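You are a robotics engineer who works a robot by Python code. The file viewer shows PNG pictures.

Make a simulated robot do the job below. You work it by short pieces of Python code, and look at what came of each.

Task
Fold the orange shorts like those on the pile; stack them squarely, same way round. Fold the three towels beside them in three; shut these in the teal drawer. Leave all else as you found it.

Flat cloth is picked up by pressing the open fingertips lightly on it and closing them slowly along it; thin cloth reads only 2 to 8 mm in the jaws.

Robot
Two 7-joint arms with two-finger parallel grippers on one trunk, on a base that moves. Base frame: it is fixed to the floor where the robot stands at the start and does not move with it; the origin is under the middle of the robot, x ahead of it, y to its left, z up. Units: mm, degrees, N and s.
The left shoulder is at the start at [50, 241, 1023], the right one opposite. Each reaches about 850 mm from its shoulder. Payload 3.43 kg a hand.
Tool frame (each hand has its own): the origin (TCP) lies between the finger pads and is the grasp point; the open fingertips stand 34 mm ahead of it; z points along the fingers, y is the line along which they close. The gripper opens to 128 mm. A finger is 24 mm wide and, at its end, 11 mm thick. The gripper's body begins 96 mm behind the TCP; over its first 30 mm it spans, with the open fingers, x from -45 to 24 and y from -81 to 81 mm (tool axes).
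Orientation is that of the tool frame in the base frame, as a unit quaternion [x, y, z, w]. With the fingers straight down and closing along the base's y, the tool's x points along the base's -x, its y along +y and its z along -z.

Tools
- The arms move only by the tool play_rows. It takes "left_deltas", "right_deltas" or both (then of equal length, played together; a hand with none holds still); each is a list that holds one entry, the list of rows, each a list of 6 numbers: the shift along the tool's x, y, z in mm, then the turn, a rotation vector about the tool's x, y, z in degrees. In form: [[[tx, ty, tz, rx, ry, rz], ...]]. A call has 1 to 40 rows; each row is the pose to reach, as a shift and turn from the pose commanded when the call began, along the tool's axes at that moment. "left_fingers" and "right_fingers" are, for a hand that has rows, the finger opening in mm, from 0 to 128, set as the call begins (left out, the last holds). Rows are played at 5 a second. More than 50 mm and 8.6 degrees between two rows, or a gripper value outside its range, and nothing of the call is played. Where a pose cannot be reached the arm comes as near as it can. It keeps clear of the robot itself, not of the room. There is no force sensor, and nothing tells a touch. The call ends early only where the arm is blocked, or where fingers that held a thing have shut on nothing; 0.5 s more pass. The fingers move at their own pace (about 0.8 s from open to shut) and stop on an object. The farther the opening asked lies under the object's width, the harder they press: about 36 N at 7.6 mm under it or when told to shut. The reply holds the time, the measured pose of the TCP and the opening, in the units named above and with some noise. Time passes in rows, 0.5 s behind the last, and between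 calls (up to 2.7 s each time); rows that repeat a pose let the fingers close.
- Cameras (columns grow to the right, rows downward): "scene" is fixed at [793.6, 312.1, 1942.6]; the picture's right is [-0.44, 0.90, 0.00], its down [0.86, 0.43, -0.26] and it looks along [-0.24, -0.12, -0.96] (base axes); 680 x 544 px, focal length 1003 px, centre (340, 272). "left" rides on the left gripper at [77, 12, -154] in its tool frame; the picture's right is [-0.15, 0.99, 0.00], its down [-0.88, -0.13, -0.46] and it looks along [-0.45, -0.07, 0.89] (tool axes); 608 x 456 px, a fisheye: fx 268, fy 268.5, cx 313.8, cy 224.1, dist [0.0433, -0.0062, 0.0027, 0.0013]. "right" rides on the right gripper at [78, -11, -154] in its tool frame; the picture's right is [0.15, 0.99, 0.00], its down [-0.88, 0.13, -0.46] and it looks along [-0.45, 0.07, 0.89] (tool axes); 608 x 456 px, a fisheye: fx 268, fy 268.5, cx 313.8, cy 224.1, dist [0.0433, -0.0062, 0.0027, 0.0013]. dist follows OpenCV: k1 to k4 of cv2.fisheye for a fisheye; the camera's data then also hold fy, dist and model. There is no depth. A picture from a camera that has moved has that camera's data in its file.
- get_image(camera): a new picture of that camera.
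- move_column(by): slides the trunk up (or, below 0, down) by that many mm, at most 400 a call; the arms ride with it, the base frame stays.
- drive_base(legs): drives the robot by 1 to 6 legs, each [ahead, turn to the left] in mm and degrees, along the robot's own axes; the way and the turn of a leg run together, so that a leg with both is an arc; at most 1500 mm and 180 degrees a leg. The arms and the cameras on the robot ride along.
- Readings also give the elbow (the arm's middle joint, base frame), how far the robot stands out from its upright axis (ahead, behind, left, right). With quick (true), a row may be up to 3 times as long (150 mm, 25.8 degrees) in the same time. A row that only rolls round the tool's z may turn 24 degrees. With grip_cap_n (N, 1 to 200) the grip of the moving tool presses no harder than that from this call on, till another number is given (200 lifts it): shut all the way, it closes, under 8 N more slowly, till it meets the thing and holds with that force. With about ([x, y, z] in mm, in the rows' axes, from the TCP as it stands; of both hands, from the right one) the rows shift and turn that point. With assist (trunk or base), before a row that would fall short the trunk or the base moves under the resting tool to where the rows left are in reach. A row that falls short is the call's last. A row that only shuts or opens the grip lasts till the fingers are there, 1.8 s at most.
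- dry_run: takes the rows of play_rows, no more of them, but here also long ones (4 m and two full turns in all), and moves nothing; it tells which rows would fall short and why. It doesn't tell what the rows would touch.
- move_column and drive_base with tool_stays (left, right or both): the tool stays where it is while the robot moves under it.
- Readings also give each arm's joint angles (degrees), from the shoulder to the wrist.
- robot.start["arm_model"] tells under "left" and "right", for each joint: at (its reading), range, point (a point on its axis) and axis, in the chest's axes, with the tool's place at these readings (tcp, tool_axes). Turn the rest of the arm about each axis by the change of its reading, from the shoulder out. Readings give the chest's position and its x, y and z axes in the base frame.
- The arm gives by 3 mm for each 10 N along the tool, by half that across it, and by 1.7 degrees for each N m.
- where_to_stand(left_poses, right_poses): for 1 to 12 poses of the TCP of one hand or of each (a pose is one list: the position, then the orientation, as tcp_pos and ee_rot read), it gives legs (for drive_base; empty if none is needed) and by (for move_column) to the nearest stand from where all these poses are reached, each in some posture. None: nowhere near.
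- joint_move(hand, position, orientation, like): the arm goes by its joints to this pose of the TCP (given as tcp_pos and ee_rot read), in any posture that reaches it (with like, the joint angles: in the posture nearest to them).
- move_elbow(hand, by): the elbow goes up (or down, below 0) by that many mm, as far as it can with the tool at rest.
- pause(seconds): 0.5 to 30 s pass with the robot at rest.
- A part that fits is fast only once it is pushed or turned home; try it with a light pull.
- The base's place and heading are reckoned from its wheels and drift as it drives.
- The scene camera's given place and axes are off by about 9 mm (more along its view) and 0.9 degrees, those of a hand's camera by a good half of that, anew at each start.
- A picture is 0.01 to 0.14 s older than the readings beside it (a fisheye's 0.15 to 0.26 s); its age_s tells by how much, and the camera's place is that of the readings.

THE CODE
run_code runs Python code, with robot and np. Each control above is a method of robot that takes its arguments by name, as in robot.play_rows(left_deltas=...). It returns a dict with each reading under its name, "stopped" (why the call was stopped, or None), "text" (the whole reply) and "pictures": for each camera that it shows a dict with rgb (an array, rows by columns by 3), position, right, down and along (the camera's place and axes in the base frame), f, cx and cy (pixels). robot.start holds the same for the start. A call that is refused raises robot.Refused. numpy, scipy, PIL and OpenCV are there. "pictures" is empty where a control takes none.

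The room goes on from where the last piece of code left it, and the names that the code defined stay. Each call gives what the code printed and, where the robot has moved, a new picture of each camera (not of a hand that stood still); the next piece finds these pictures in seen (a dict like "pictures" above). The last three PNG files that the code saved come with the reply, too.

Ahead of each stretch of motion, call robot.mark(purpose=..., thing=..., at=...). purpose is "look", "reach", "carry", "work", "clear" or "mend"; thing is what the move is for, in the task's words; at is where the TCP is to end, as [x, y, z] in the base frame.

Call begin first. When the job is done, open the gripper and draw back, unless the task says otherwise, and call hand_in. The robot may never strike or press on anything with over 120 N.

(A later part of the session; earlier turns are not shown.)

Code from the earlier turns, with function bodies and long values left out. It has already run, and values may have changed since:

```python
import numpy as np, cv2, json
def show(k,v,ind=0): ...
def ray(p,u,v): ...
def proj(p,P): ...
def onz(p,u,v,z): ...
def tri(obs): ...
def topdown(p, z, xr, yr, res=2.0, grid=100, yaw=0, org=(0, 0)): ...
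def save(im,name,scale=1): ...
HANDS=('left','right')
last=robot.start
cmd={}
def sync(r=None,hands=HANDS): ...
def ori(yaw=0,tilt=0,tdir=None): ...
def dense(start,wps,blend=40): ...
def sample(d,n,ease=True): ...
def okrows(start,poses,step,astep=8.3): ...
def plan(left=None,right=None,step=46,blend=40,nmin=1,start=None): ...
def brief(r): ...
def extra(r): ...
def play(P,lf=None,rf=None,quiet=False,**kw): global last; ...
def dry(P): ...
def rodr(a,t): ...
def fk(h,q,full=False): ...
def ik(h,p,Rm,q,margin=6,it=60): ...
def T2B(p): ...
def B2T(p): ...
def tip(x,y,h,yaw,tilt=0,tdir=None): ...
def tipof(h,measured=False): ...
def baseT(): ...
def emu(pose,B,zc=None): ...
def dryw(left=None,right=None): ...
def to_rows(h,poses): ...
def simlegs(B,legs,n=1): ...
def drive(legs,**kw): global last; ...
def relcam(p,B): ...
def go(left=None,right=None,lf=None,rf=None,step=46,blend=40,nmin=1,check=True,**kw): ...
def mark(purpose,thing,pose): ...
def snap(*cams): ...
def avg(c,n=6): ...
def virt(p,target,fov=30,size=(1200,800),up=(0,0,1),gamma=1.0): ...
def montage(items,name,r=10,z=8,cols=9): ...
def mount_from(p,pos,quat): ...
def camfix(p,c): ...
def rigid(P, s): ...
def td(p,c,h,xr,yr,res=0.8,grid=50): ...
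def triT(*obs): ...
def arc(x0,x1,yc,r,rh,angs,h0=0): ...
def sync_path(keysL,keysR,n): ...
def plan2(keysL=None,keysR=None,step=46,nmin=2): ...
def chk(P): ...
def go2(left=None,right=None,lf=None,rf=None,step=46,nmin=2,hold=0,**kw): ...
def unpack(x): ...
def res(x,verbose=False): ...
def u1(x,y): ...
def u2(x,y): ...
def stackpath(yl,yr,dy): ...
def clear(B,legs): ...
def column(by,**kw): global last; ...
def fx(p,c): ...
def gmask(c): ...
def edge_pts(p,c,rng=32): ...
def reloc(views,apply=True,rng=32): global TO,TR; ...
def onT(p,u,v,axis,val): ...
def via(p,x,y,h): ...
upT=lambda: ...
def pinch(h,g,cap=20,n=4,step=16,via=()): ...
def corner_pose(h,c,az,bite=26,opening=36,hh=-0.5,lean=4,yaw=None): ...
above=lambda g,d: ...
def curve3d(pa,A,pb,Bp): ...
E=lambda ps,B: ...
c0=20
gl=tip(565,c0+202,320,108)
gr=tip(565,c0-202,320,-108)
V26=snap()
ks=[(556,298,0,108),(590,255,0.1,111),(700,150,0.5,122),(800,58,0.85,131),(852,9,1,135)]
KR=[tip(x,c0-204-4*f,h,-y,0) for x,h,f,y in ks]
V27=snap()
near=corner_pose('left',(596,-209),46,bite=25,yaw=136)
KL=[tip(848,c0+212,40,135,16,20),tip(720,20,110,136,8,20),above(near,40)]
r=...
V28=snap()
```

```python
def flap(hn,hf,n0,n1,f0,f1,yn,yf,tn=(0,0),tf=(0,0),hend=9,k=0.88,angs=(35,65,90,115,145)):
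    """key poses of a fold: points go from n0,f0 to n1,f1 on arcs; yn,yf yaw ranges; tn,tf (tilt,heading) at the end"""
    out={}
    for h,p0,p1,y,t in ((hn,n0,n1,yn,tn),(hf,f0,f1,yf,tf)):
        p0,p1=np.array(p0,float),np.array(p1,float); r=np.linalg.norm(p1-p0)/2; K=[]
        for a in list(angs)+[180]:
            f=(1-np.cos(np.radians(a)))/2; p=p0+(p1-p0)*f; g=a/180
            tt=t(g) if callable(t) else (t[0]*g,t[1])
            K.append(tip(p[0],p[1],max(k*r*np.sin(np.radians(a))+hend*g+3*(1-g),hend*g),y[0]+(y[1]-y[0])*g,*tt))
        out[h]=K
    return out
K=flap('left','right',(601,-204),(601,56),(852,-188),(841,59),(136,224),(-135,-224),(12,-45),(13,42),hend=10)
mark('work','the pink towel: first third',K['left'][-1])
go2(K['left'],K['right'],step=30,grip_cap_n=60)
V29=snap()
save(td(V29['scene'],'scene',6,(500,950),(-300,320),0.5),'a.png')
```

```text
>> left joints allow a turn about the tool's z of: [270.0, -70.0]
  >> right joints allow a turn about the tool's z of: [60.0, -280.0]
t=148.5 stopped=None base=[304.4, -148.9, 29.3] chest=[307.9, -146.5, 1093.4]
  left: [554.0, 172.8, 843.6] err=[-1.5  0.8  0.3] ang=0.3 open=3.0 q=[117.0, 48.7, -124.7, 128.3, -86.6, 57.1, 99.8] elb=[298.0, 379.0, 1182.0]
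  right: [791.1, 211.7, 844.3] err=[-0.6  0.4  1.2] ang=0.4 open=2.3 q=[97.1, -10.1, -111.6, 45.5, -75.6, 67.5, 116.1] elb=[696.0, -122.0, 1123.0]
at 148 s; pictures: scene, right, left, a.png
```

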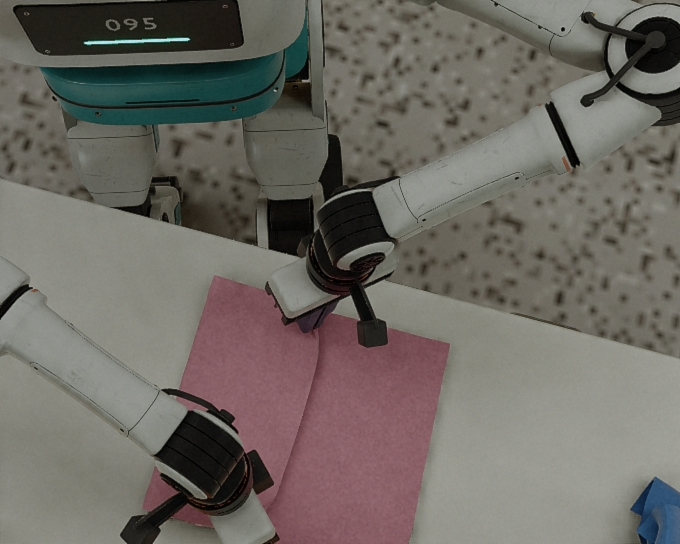

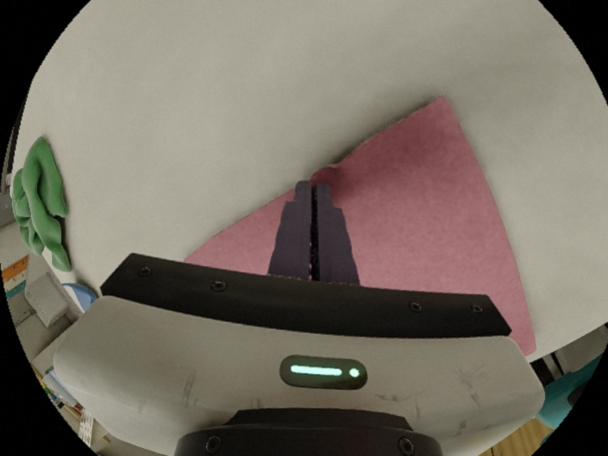

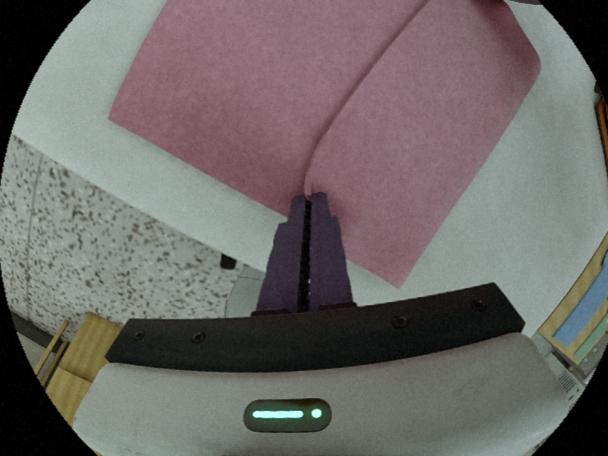

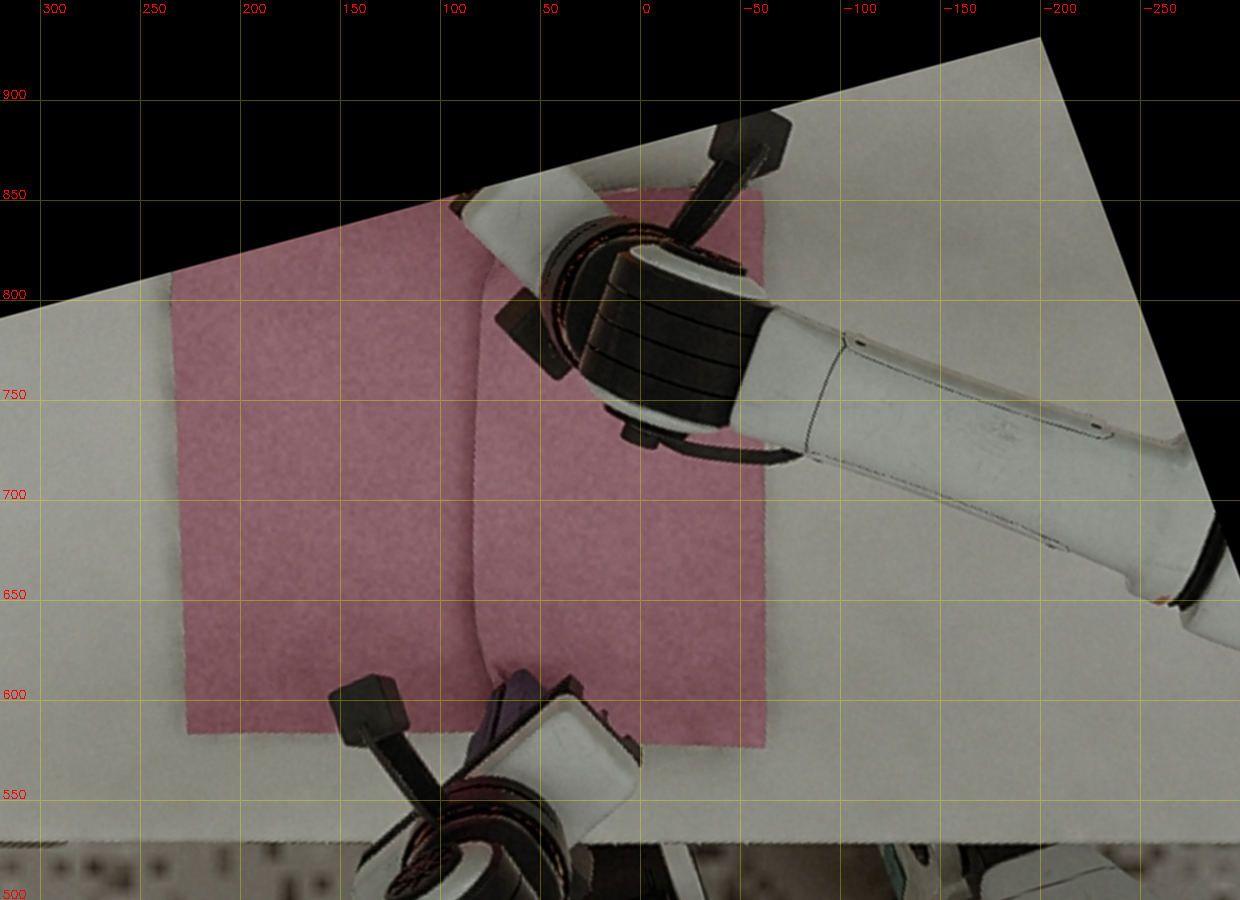

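```python
gl=tip(601,49,9,224,12,-45); gr=tip(841,52,9,-224,13,42)
go2([gl],[gr],step=10,quiet=True)
mark('clear','the pink towel',tip(640,60,90,224))
play({'left':[gl]*2,'right':[gr]*2},lf=36,rf=34,quiet=True)
go2([tip(597,54,35,224,12,-45),tip(690,20,110,200,8,0)],[tip(845,56,35,-224,13,42),tip(900,-110,130,-160,10,20)],step=44,quiet=True)
mark('reach','the pink towel: left corners',tip(590,220,0,224))
drive([(0,27)])
V30=snap()
reloc([('left',V30['left']),('right',V30['right'])],rng=25); print(baseT(),tipof('left'),tipof('right'))
save(td(V30['scene'],'scene',4,(500,950),(-300,320),0.5),'a.png')
save(td(V30['right'],'right',3,(500,950),(-300,320),0.5),'b.png')
save(td(V30['left'],'left',3,(500,950),(-300,320),0.5),'c.png')
```

```text
>> left joints allow a turn about the tool's z of: [270.0, -70.0]
  >> right joints allow a turn about the tool's z of: [60.0, -290.0]
  >> left joints allow a turn about the tool's z of: [270.0, -70.0]
  >> right joints allow a turn about the tool's z of: [60.0, -290.0]
  >> left joints allow a turn about the tool's z of: [250.0, -120.0]
  >> right joints allow a turn about the tool's z of: [130.0, -210.0]
t=155.1 stopped=None base=[306.4, -143.3, 57.1] chest=[308.0, -146.3, 1093.2]
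  left: [472.3, 275.2, 943.4] err=[0. 0. 0.] ang=0.0 open=36.0 q=[121.5, 28.1, -112.1, 106.2, -71.1, 72.9, 73.5] elb=[157.0, 302.0, 1234.0]
  right: [718.1, 304.2, 963.2] err=[0. 0. 0.] ang=0.0 open=34.3 q=[110.2, 15.2, -106.5, 64.1, -74.9, 81.8, 44.6] elb=[746.0, -28.0, 1193.0]
baseT [ 290.7 -200.2   45.9]
reloc [-18.42 -12.27  12.48] change [-0.94 -9.14  1.33] {'x0': (58, 0.0), 'x1': (27, 3.0), 'y0': (2, 0.0), 'y1': (0, 0.0)}
[ 288.8 -198.1   44.6] [545.2 176.7 109.7] [791.6 154.2 129.7]
at 155 s; pictures: scene, right, left, a.png, b.png, c.png
```

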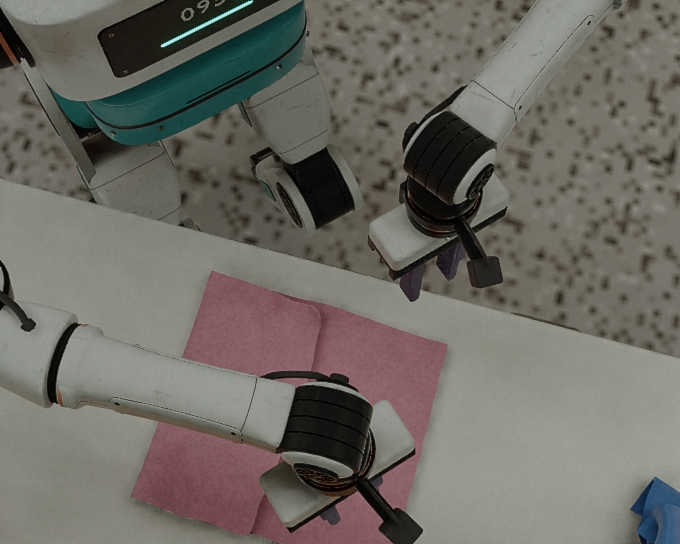

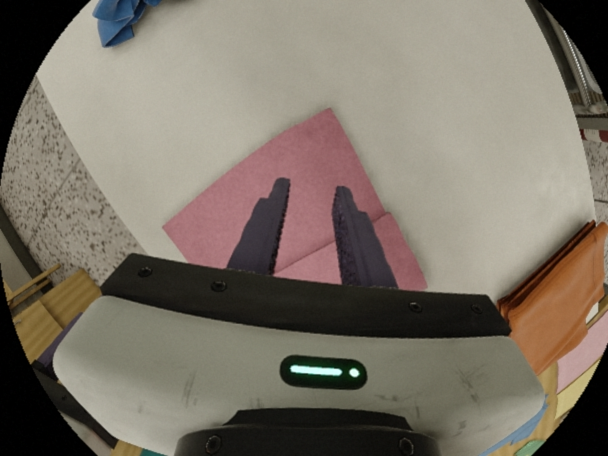

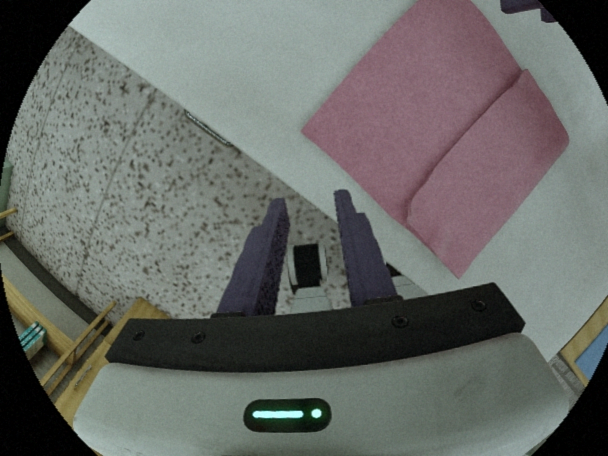

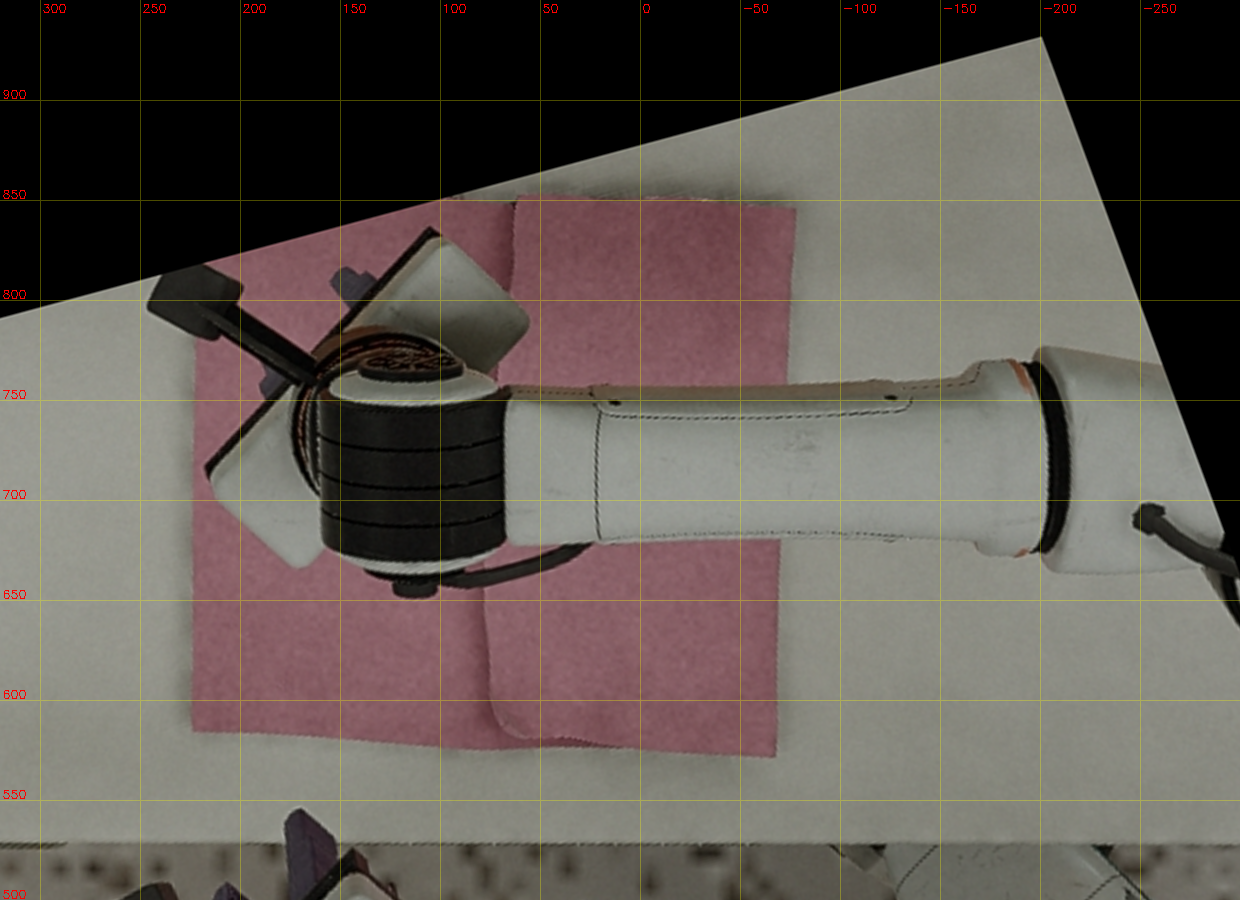

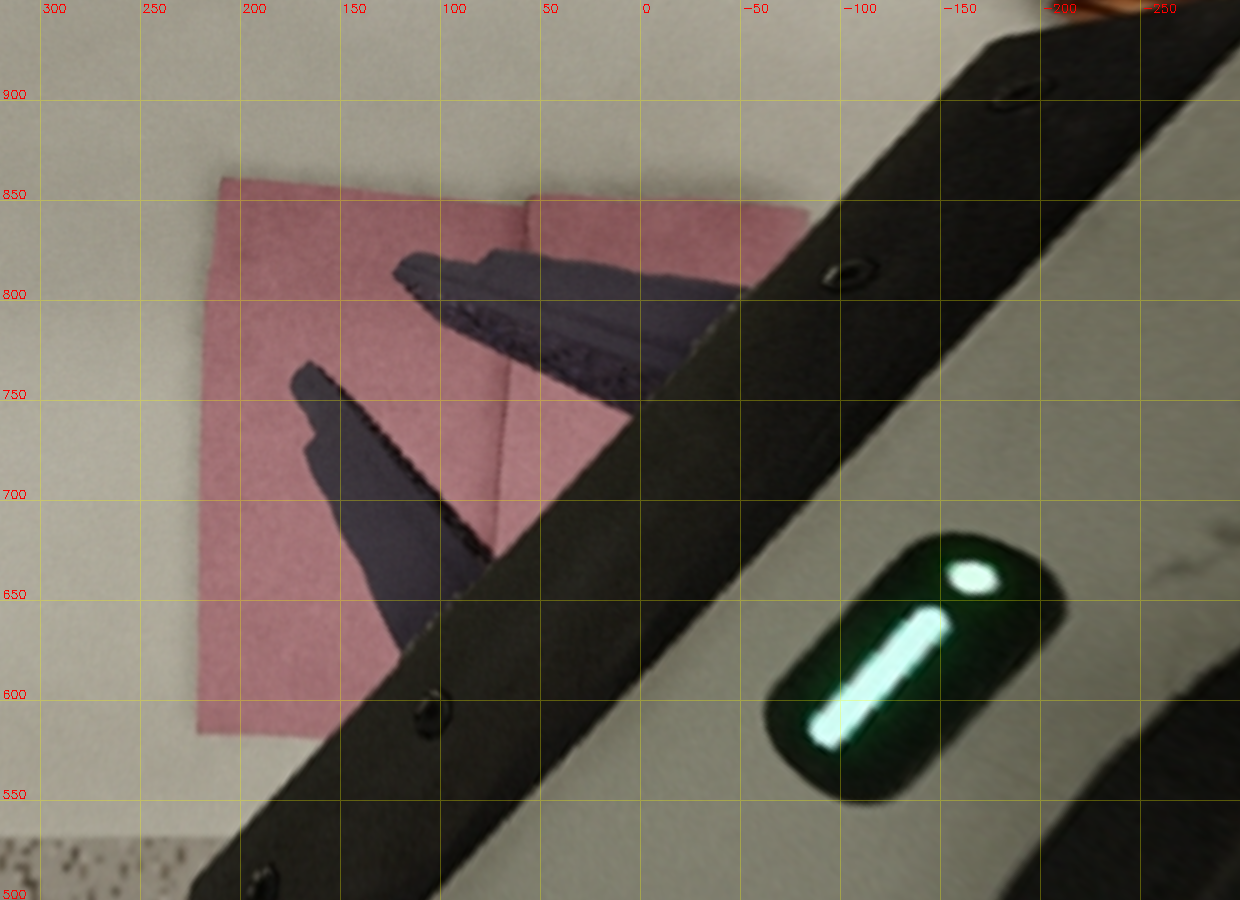

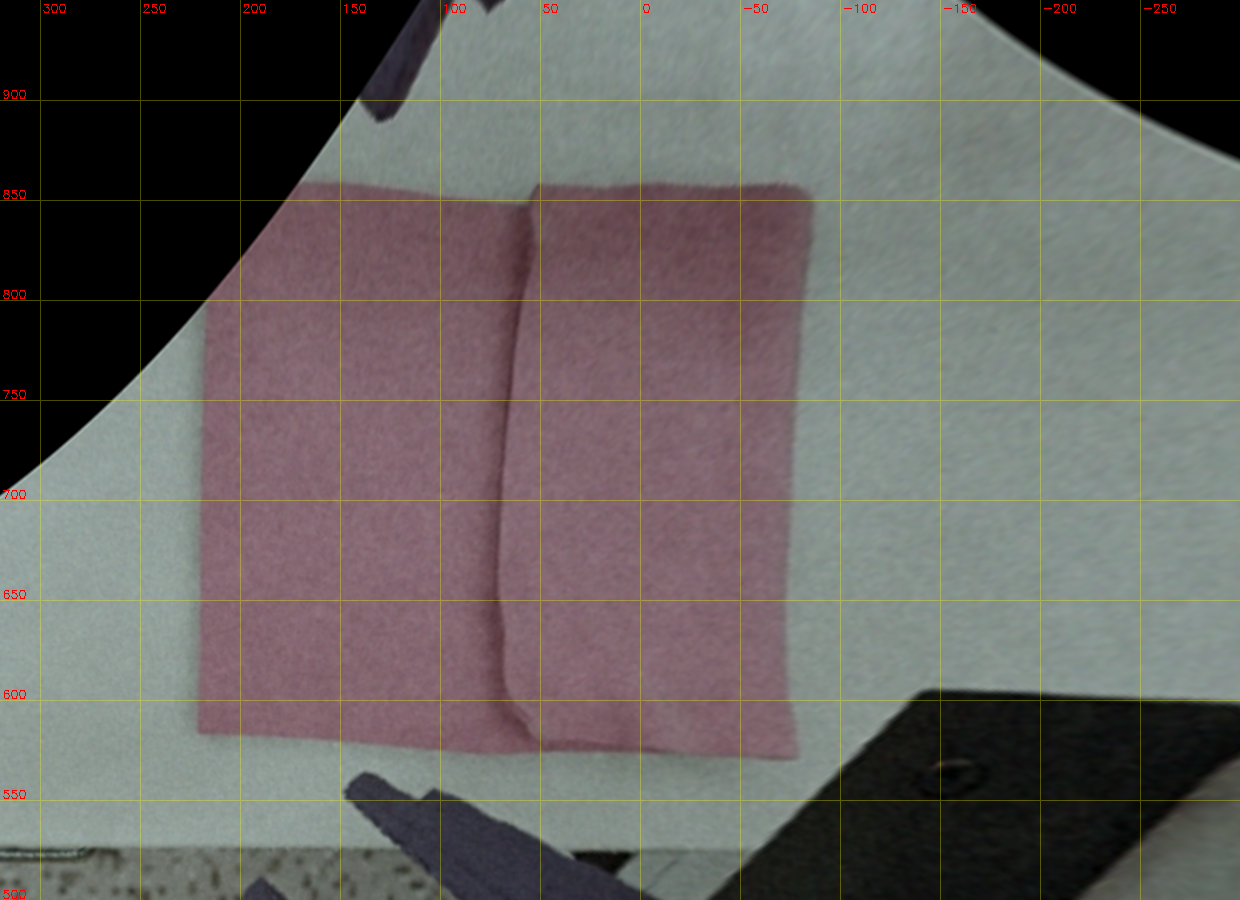

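```python
def tilted(tv):  # tilt vector (deg toward +x', deg toward +y') -> tilt, heading
    return float(np.hypot(*tv)),float(np.degrees(np.arctan2(tv[1],tv[0])))
near=corner_pose('left',(583,221),-47,bite=25,yaw=223)
far=tip(855,200,3.2,-92,*tilted((-3.3,20)))
K=flap('left','right',(588,216),(592,-44),(855,200),(828,-60),(223,138),(-92,-215),(8,45),lambda g:tilted((-3*(1-g),20*(1-g))),hend=13)
r=dryw([above(near,40),near]+K['left'],[above(far,40),far]+K['right'])
assert 'every row is in reach' in r['text']
mark('reach','the pink towel: left corners',near)
def pinch2(gl,gr,viaL=None,viaR=None,cap=20,n=4,lf=None,rf=None,d=32):
    go2(list(viaL or [])+[above(gl,d)],list(viaR or [])+[above(gr,d)],lf=lf,rf=rf,step=44,quiet=True)
    go2([gl],[gr],step=16,quiet=True)
    print('press err',[np.array(last[h+'_tcp_pos'])-cmd[h][0] for h in HANDS])
    return play({'left':[gl]*n,'right':[gr]*n},lf=0,rf=0,grip_cap_n=cap)
pinch2(near,far)
V31=snap()
save(np.hstack([V31['left']['rgb'][110:300,190:430],V31['right']['rgb'][100:290,190:430]]),'a.png',3)
```

```text
every row is in reach
  >> left joints allow a turn about the tool's z of: [230.0, -130.0]
  >> right joints allow a turn about the tool's z of: [190.0, -150.0]
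  >> left joints allow a turn about the tool's z of: [230.0, -130.0]
  >> right joints allow a turn about the tool's z of: [190.0, -150.0]
press err [array([0.2, 0.3, 3.1]), array([0.2, 0.2, 2.2])]
  >> left joints allow a turn about the tool's z of: [230.0, -130.0]
  >> right joints allow a turn about the tool's z of: [190.0, -150.0]
t=160.7 stopped=None base=[306.4, -143.3, 57.1] chest=[307.7, -147.2, 1093.2]
  left: [509.9, 326.0, 837.4] err=[ 3.  -0.9  4. ] ang=0.9 open=2.7 q=[104.2, 22.0, -114.5, 85.7, -72.8, 68.3, 55.9] elb=[205.0, 322.0, 1157.0]
  right: [775.6, 356.6, 839.6] err=[-2.  -0.2  4.5] ang=0.5 open=6.2 q=[89.5, 15.2, -98.0, 42.0, -73.5, 66.6, -19.7] elb=[755.0, -13.0, 1088.0]
at 161 s; pictures: scene, right, left, a.png
```

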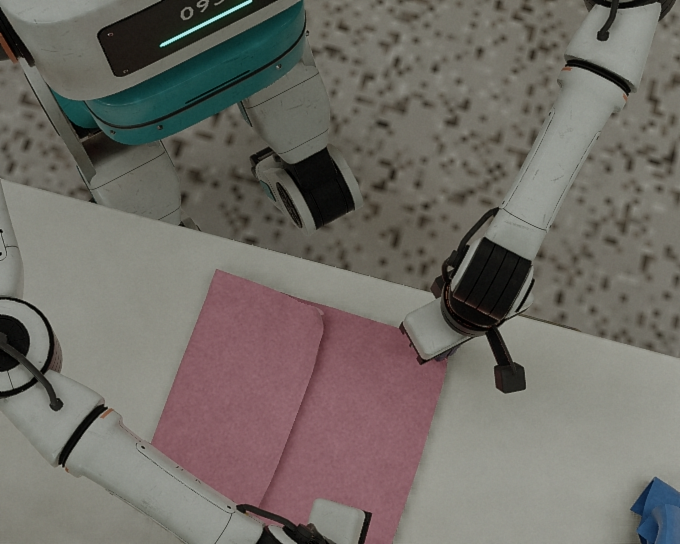

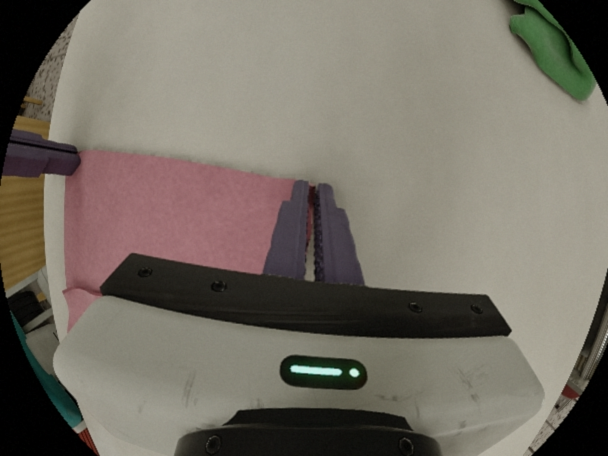

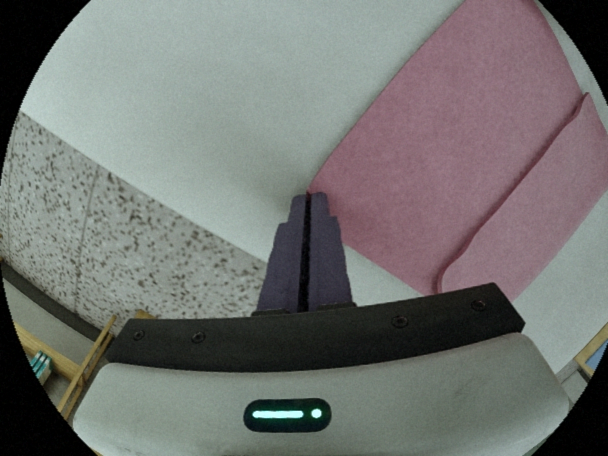

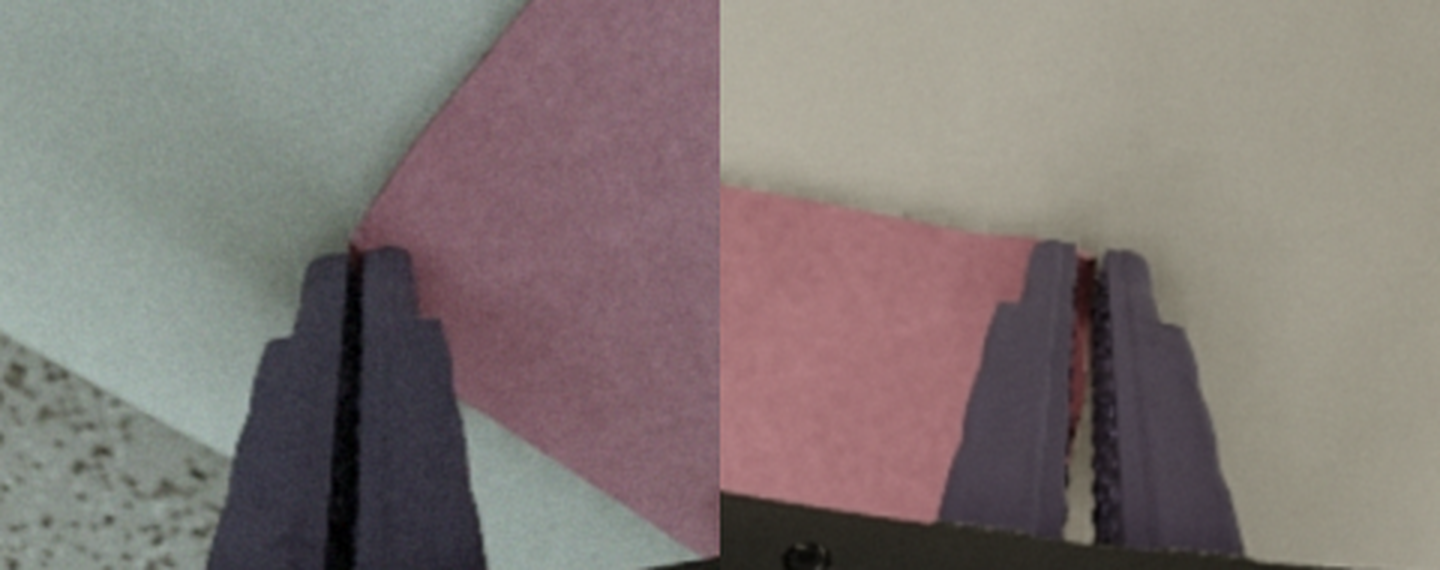

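```python
s_=fx(V31['scene'],'scene'); a=onT(s_,216.5,269,2,10); b=onT(s_,153,440,2,10); print(a,b)
yf=a[1]+(b[1]-a[1])*(828-a[0])/(b[0]-a[0]); print(yf)
K=flap('left','right',(588,216),(a[0]+20,a[1]-3+23),(855,200),(826,yf-3+17),(223,138),(-92,-215),(8,45),lambda g:tilted((-3*(1-g),20*(1-g))),hend=14)
mark('work','the pink towel: second third',K['left'][-1])
go2(K['left'],K['right'],step=30,grip_cap_n=60)
V32=snap()
save(td(V32['scene'],'scene',10,(500,950),(-300,320),0.5),'a.png')
```

```text
[569.7 -60.8  10. ] [780.2 -71.3  10. ]
-73.68433261204538
  >> left joints allow a turn about the tool's z of: [190.0, -150.0]
  >> right joints allow a turn about the tool's z of: [50.0, -290.0]
t=164.8 stopped=None base=[306.4, -143.3, 57.1] chest=[307.9, -146.6, 1093.1]
  left: [563.8, 71.4, 847.5] err=[ 0.2  0.1 -0.2] ang=0.2 open=2.3 q=[109.6, -7.9, -106.8, 102.3, -82.1, 69.7, 20.6] elb=[341.0, 236.0, 1190.0]
  right: [801.9, 108.0, 850.9] err=[0.9 0.1 2.9] ang=0.3 open=2.5 q=[110.4, 48.9, -119.2, 97.4, -78.2, 75.0, 123.1] elb=[837.0, -182.0, 1160.0]
at 165 s; pictures: scene, right, left, a.png
```

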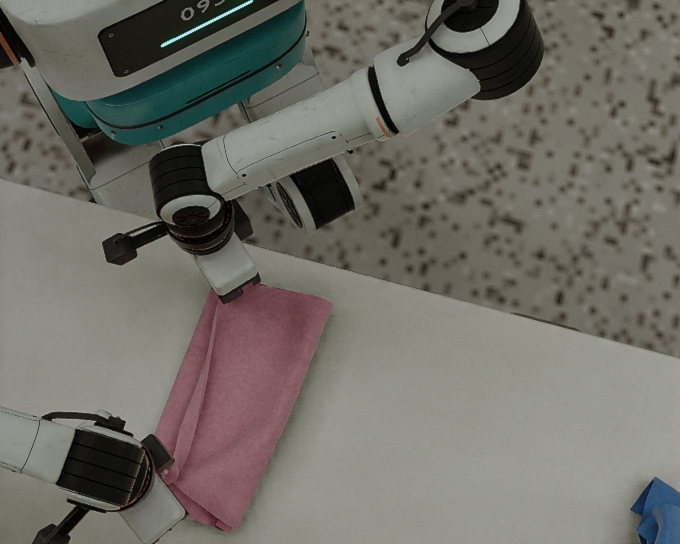

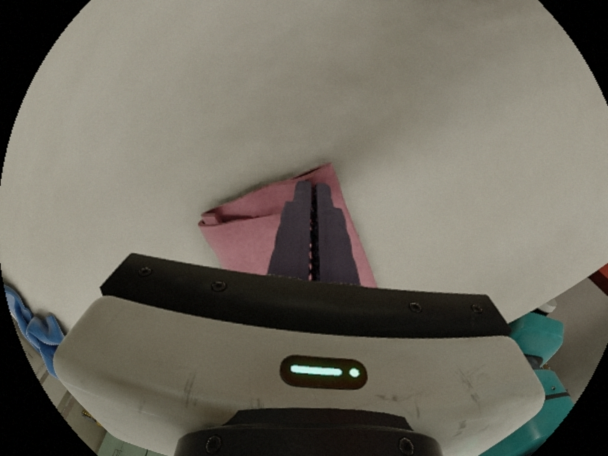

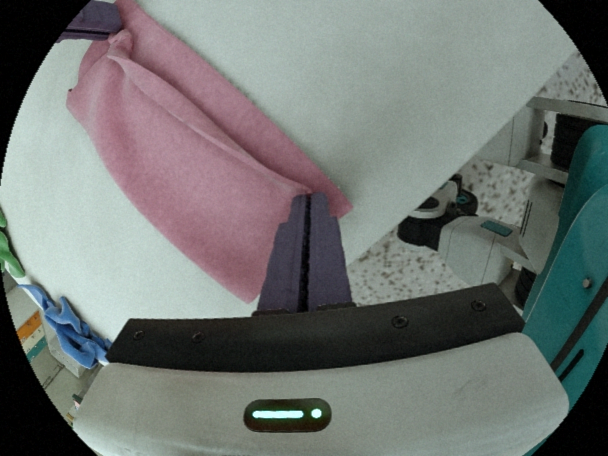

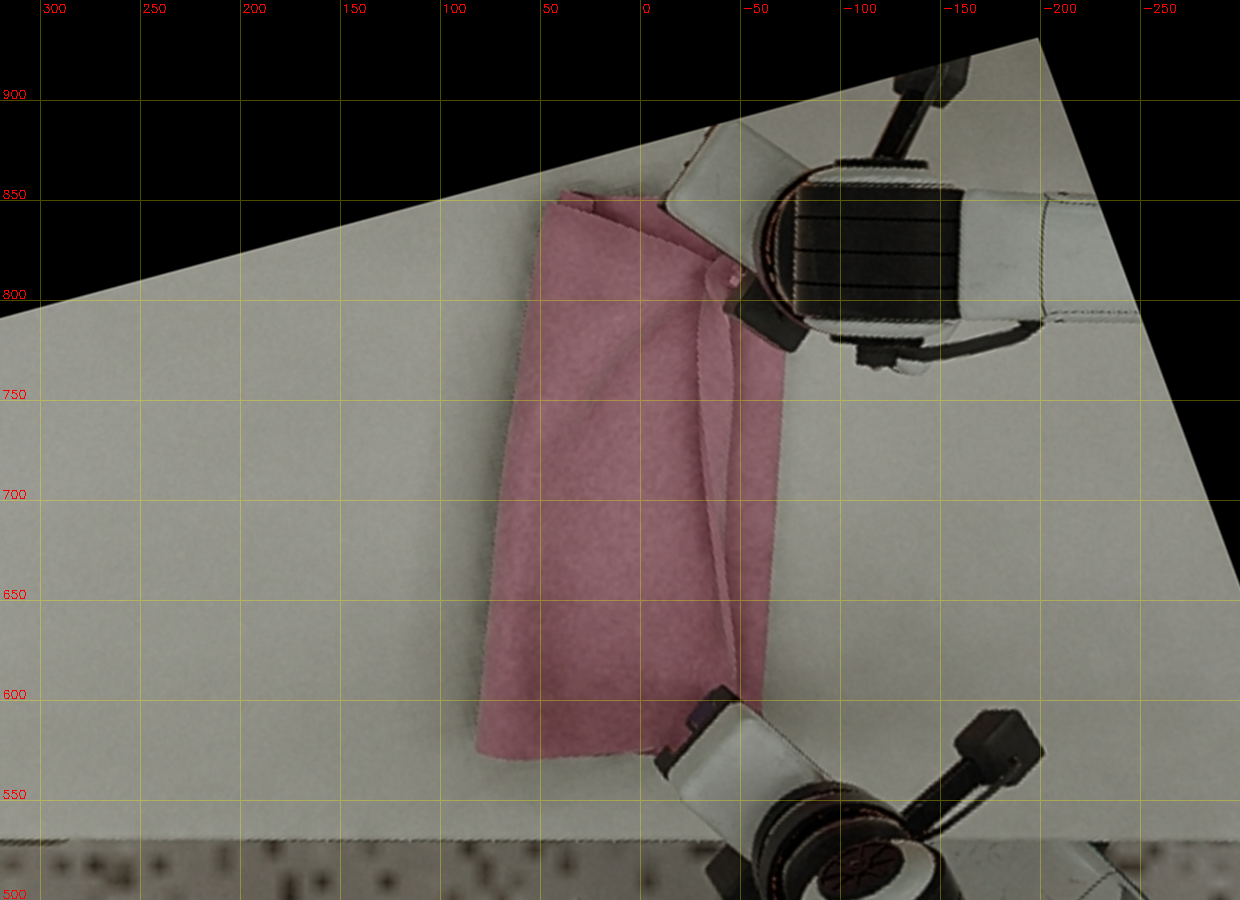

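```python
gl=tip(591,-40,14,138,8,45); gr=tip(838,-46,19,-252)
mark('work','the pink towel: second third',gr)
go2([tip(591,-36,26,138,8,45),gl],[tip(834,-44,46,-240),gr],step=14)
V33=snap()
save(td(V33['scene'],'scene',10,(500,950),(-200,200),0.45),'a.png')
save(V33['left']['rgb'][0:330,0:420],'b.png',3)
```

```text
>> left joints allow a turn about the tool's z of: [190.0, -150.0]
  >> right joints allow a turn about the tool's z of: [10.0, -330.0]
t=166.8 stopped=None base=[306.4, -143.3, 57.1] chest=[307.9, -146.4, 1093.8]
  left: [564.9, 72.5, 847.7] err=[0.2 0.1 0. ] ang=0.3 open=2.3 q=[109.4, -7.9, -106.8, 102.1, -82.2, 69.8, 20.5] elb=[341.0, 236.0, 1190.0]
  right: [809.4, 124.6, 854.4] err=[-0.3  0.7  1.4] ang=0.5 open=2.5 q=[111.4, 45.6, -121.3, 92.8, -75.5, 73.8, 157.4] elb=[832.0, -166.0, 1167.0]
at 167 s; pictures: scene, right, a.png, b.png
```

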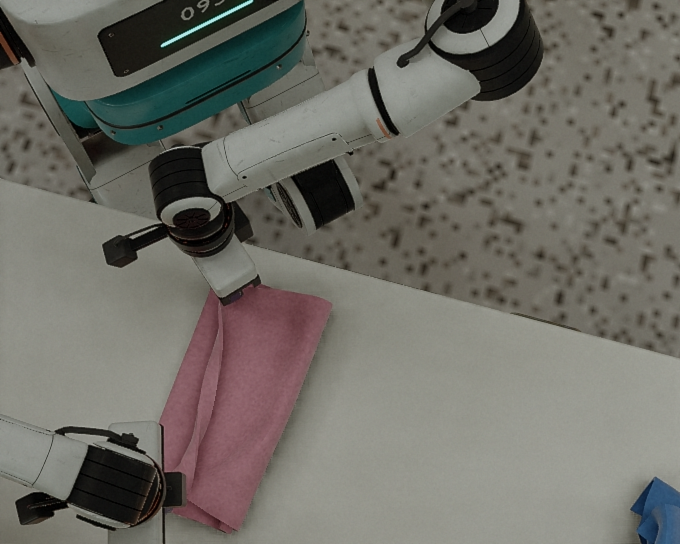

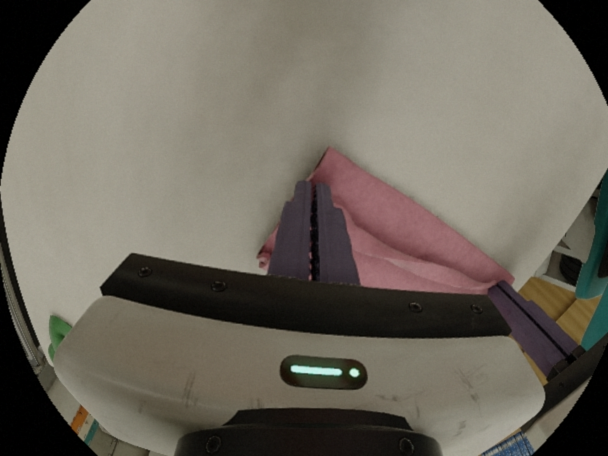

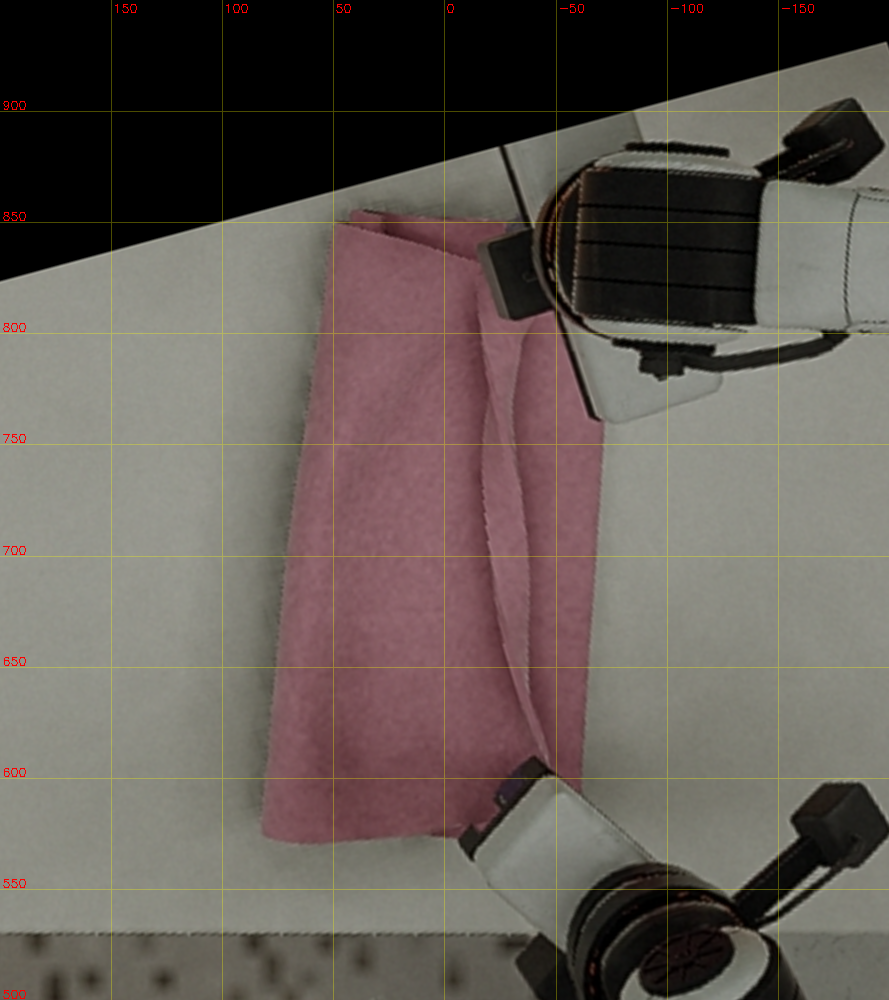

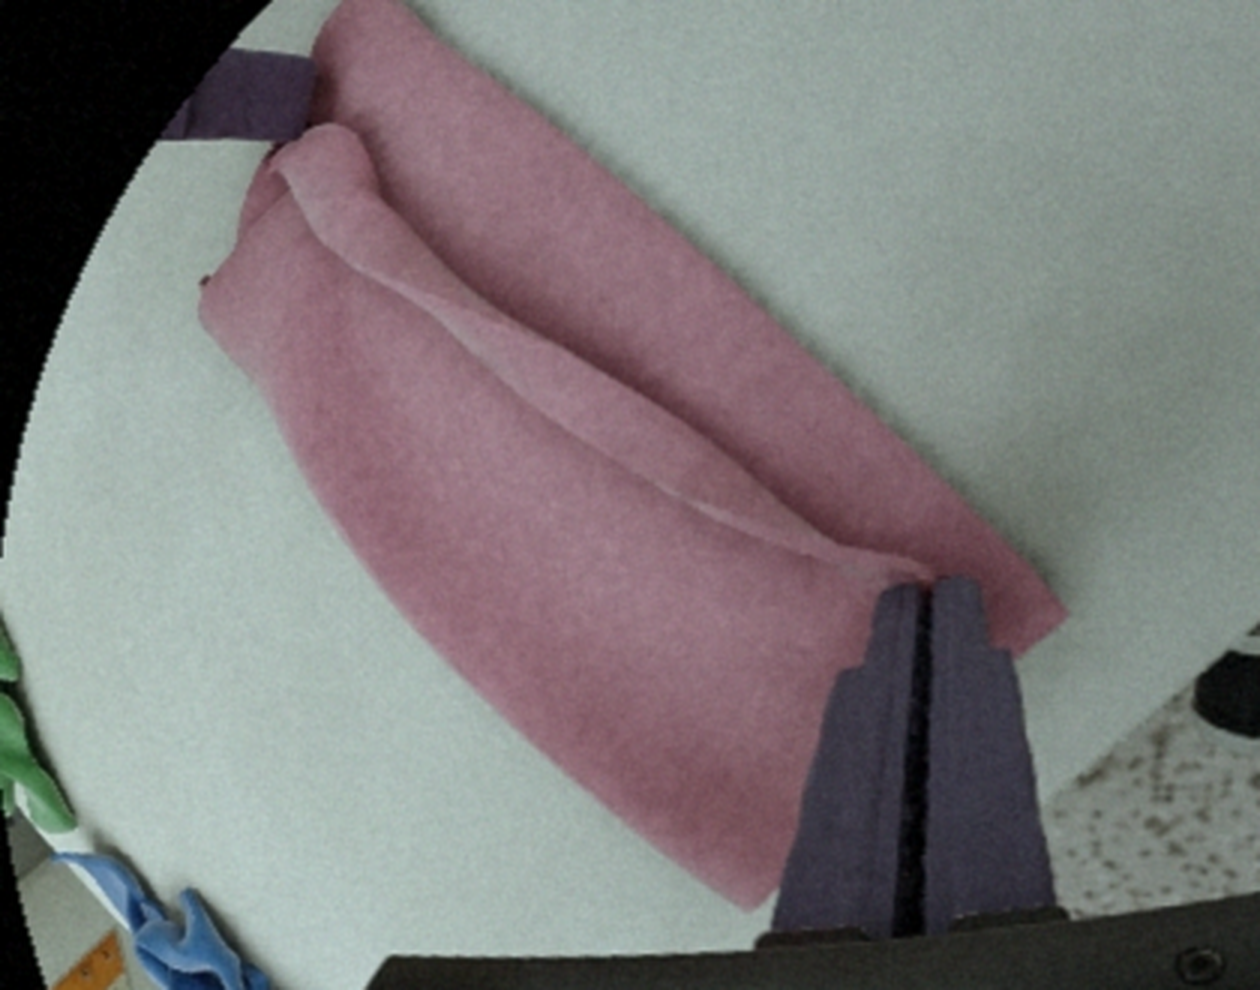

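```python
gr=tip(830,-54,17,10)
mark('mend','the pink towel: twisted far corner',gr)
rows=[tip(836,-47,34,-252)]+[tip(836,-47,34,y) for y in np.linspace(-252,10,13)[1:]]+[tip(833,-51,25,10),gr]
P={'right':rows}
assert chk(P)
play(P)
V34=snap()
save(td(V34['scene'],'scene',10,(500,950),(-200,200),0.45),'a.png')
save(V34['left']['rgb'][0:330,0:420],'b.png',3)
```

```text
>> right joints allow a turn about the tool's z of: [270.0, -70.0]
t=170.2 stopped=None base=[306.4, -143.3, 57.1] chest=[307.9, -146.5, 1093.1]
  left: [564.9, 72.7, 848.0] err=[0.2 0.3 0.3] ang=0.3 open=2.3 q=[109.5, -7.8, -106.7, 102.1, -82.1, 69.8, 20.4] elb=[341.0, 236.0, 1189.0]
  right: [804.6, 115.3, 854.2] err=[1.  1.  3.2] ang=0.4 open=2.6 q=[101.6, 50.2, -106.6, 95.4, -83.2, 81.5, -101.8] elb=[841.0, -181.0, 1130.0]
at 170 s; pictures: scene, right, a.png, b.png
```

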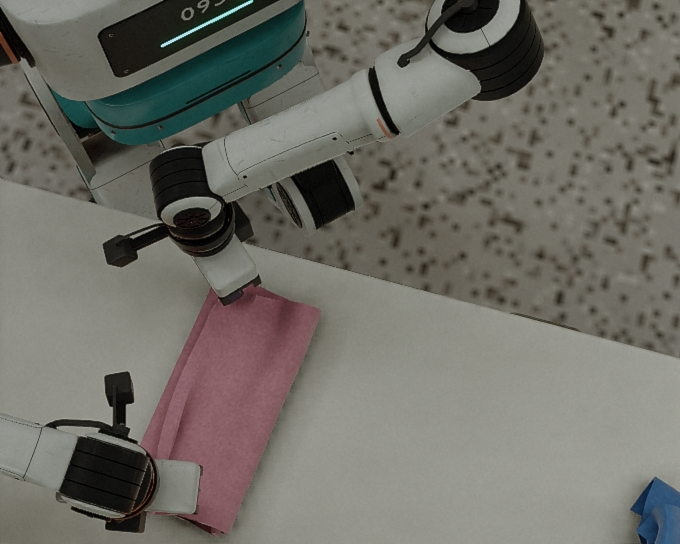

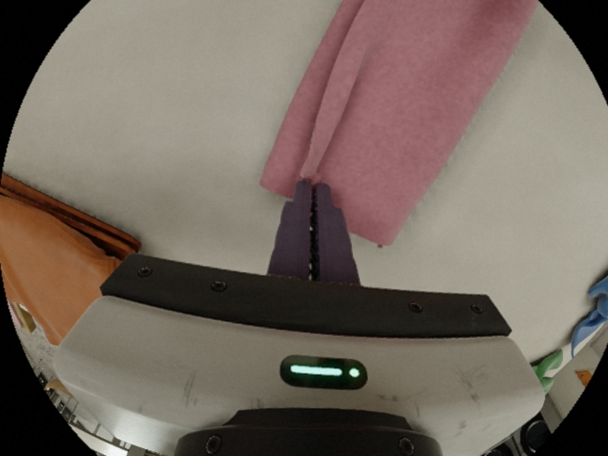

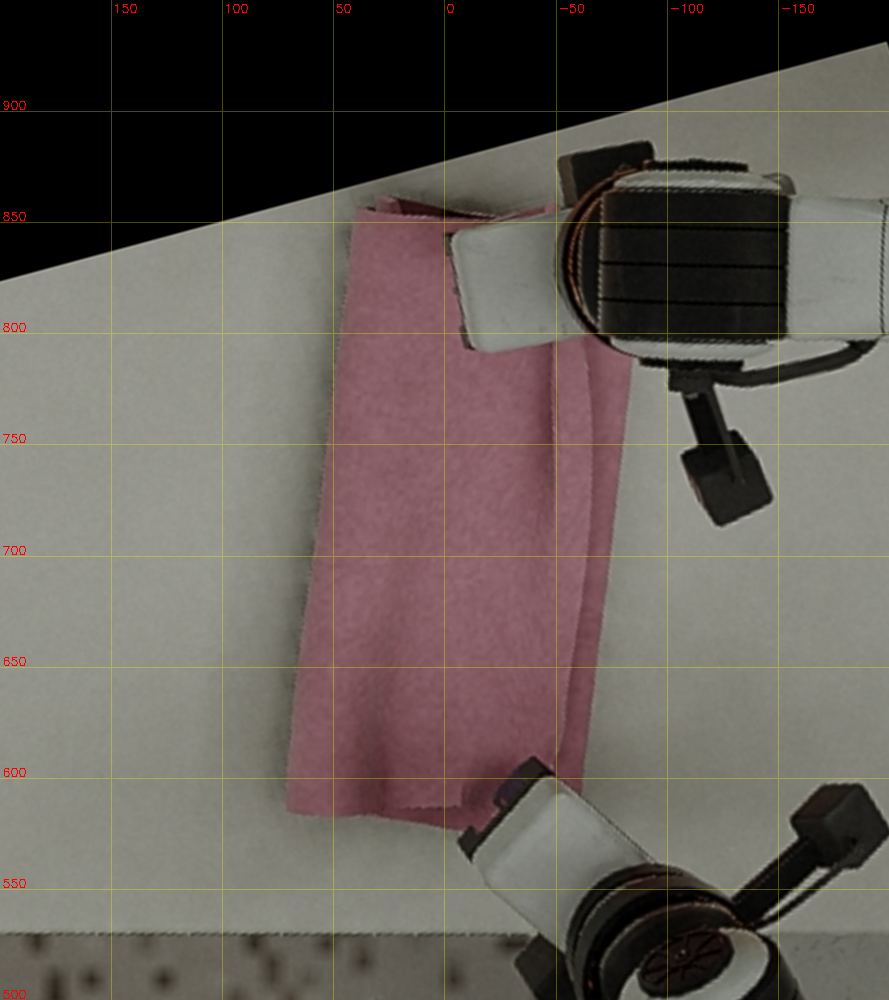

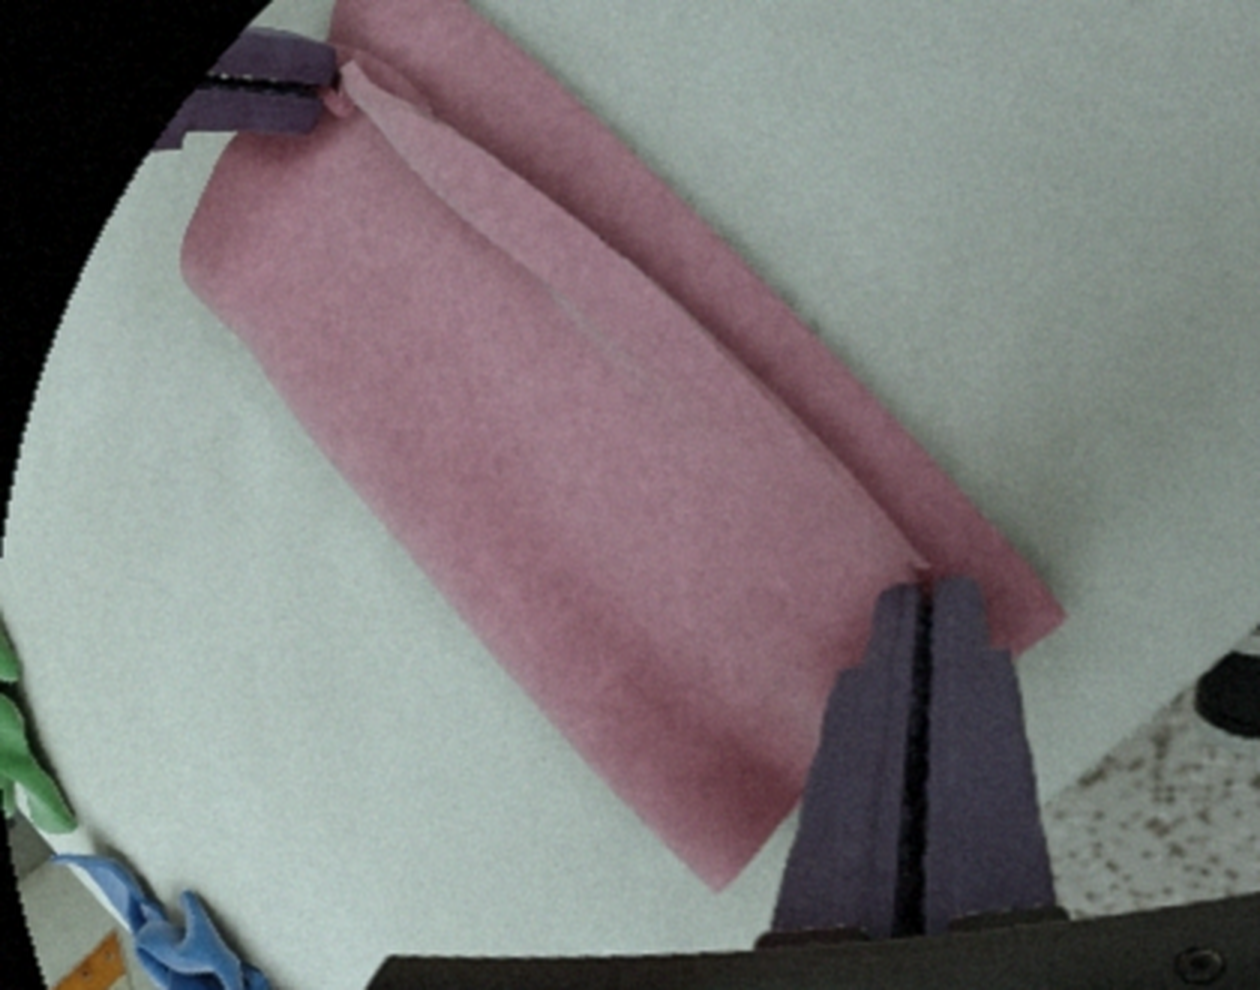

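```python
mark('clear','the pink towel',tip(700,-60,150,180))
gl=tip(591,-40,17,138,8,45); gr=tip(830,-54,23,10)
play({'left':[gl]*2,'right':[gr]*2},lf=36,rf=34,quiet=True)
go2([tip(585,-48,30,138,8,45),tip(570,10,110,165,5,45),tip(520,200,160,215,10,45)],[tip(830,-110,22,10),tip(835,-125,70,-15),tip(800,-130,200,-100)],step=40)
V35=snap()
save(td(V35['scene'],'scene',10,(500,950),(-200,200),0.45),'a.png')
save(td(V35['left'],'left',12,(500,950),(-200,200),0.45),'b.png')
save(td(V35['right'],'right',12,(500,950),(-200,200),0.45),'c.png')
```

```text
>> left joints allow a turn about the tool's z of: [190.0, -150.0]
  >> right joints allow a turn about the tool's z of: [270.0, -70.0]
  >> left joints allow a turn about the tool's z of: [230.0, -130.0]
  >> right joints allow a turn about the tool's z of: [170.0, -180.0]
t=174.8 stopped=None base=[306.4, -143.3, 57.1] chest=[308.2, -146.3, 1092.7]
  left: [442.8, 290.5, 993.8] err=[-0.1  0.1  0.3] ang=0.1 open=36.3 q=[125.8, 33.3, -107.9, 107.8, -70.4, 81.0, 59.8] elb=[124.0, 297.0, 1245.0]
  right: [791.8, 34.1, 1034.3] err=[1.  0.4 0.3] ang=0.2 open=33.5 q=[126.8, 59.2, -103.9, 103.0, -67.6, 103.3, 8.7] elb=[831.0, -254.0, 1194.0]
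at 175 s; pictures: scene, right, left, a.png, b.png, c.png
```

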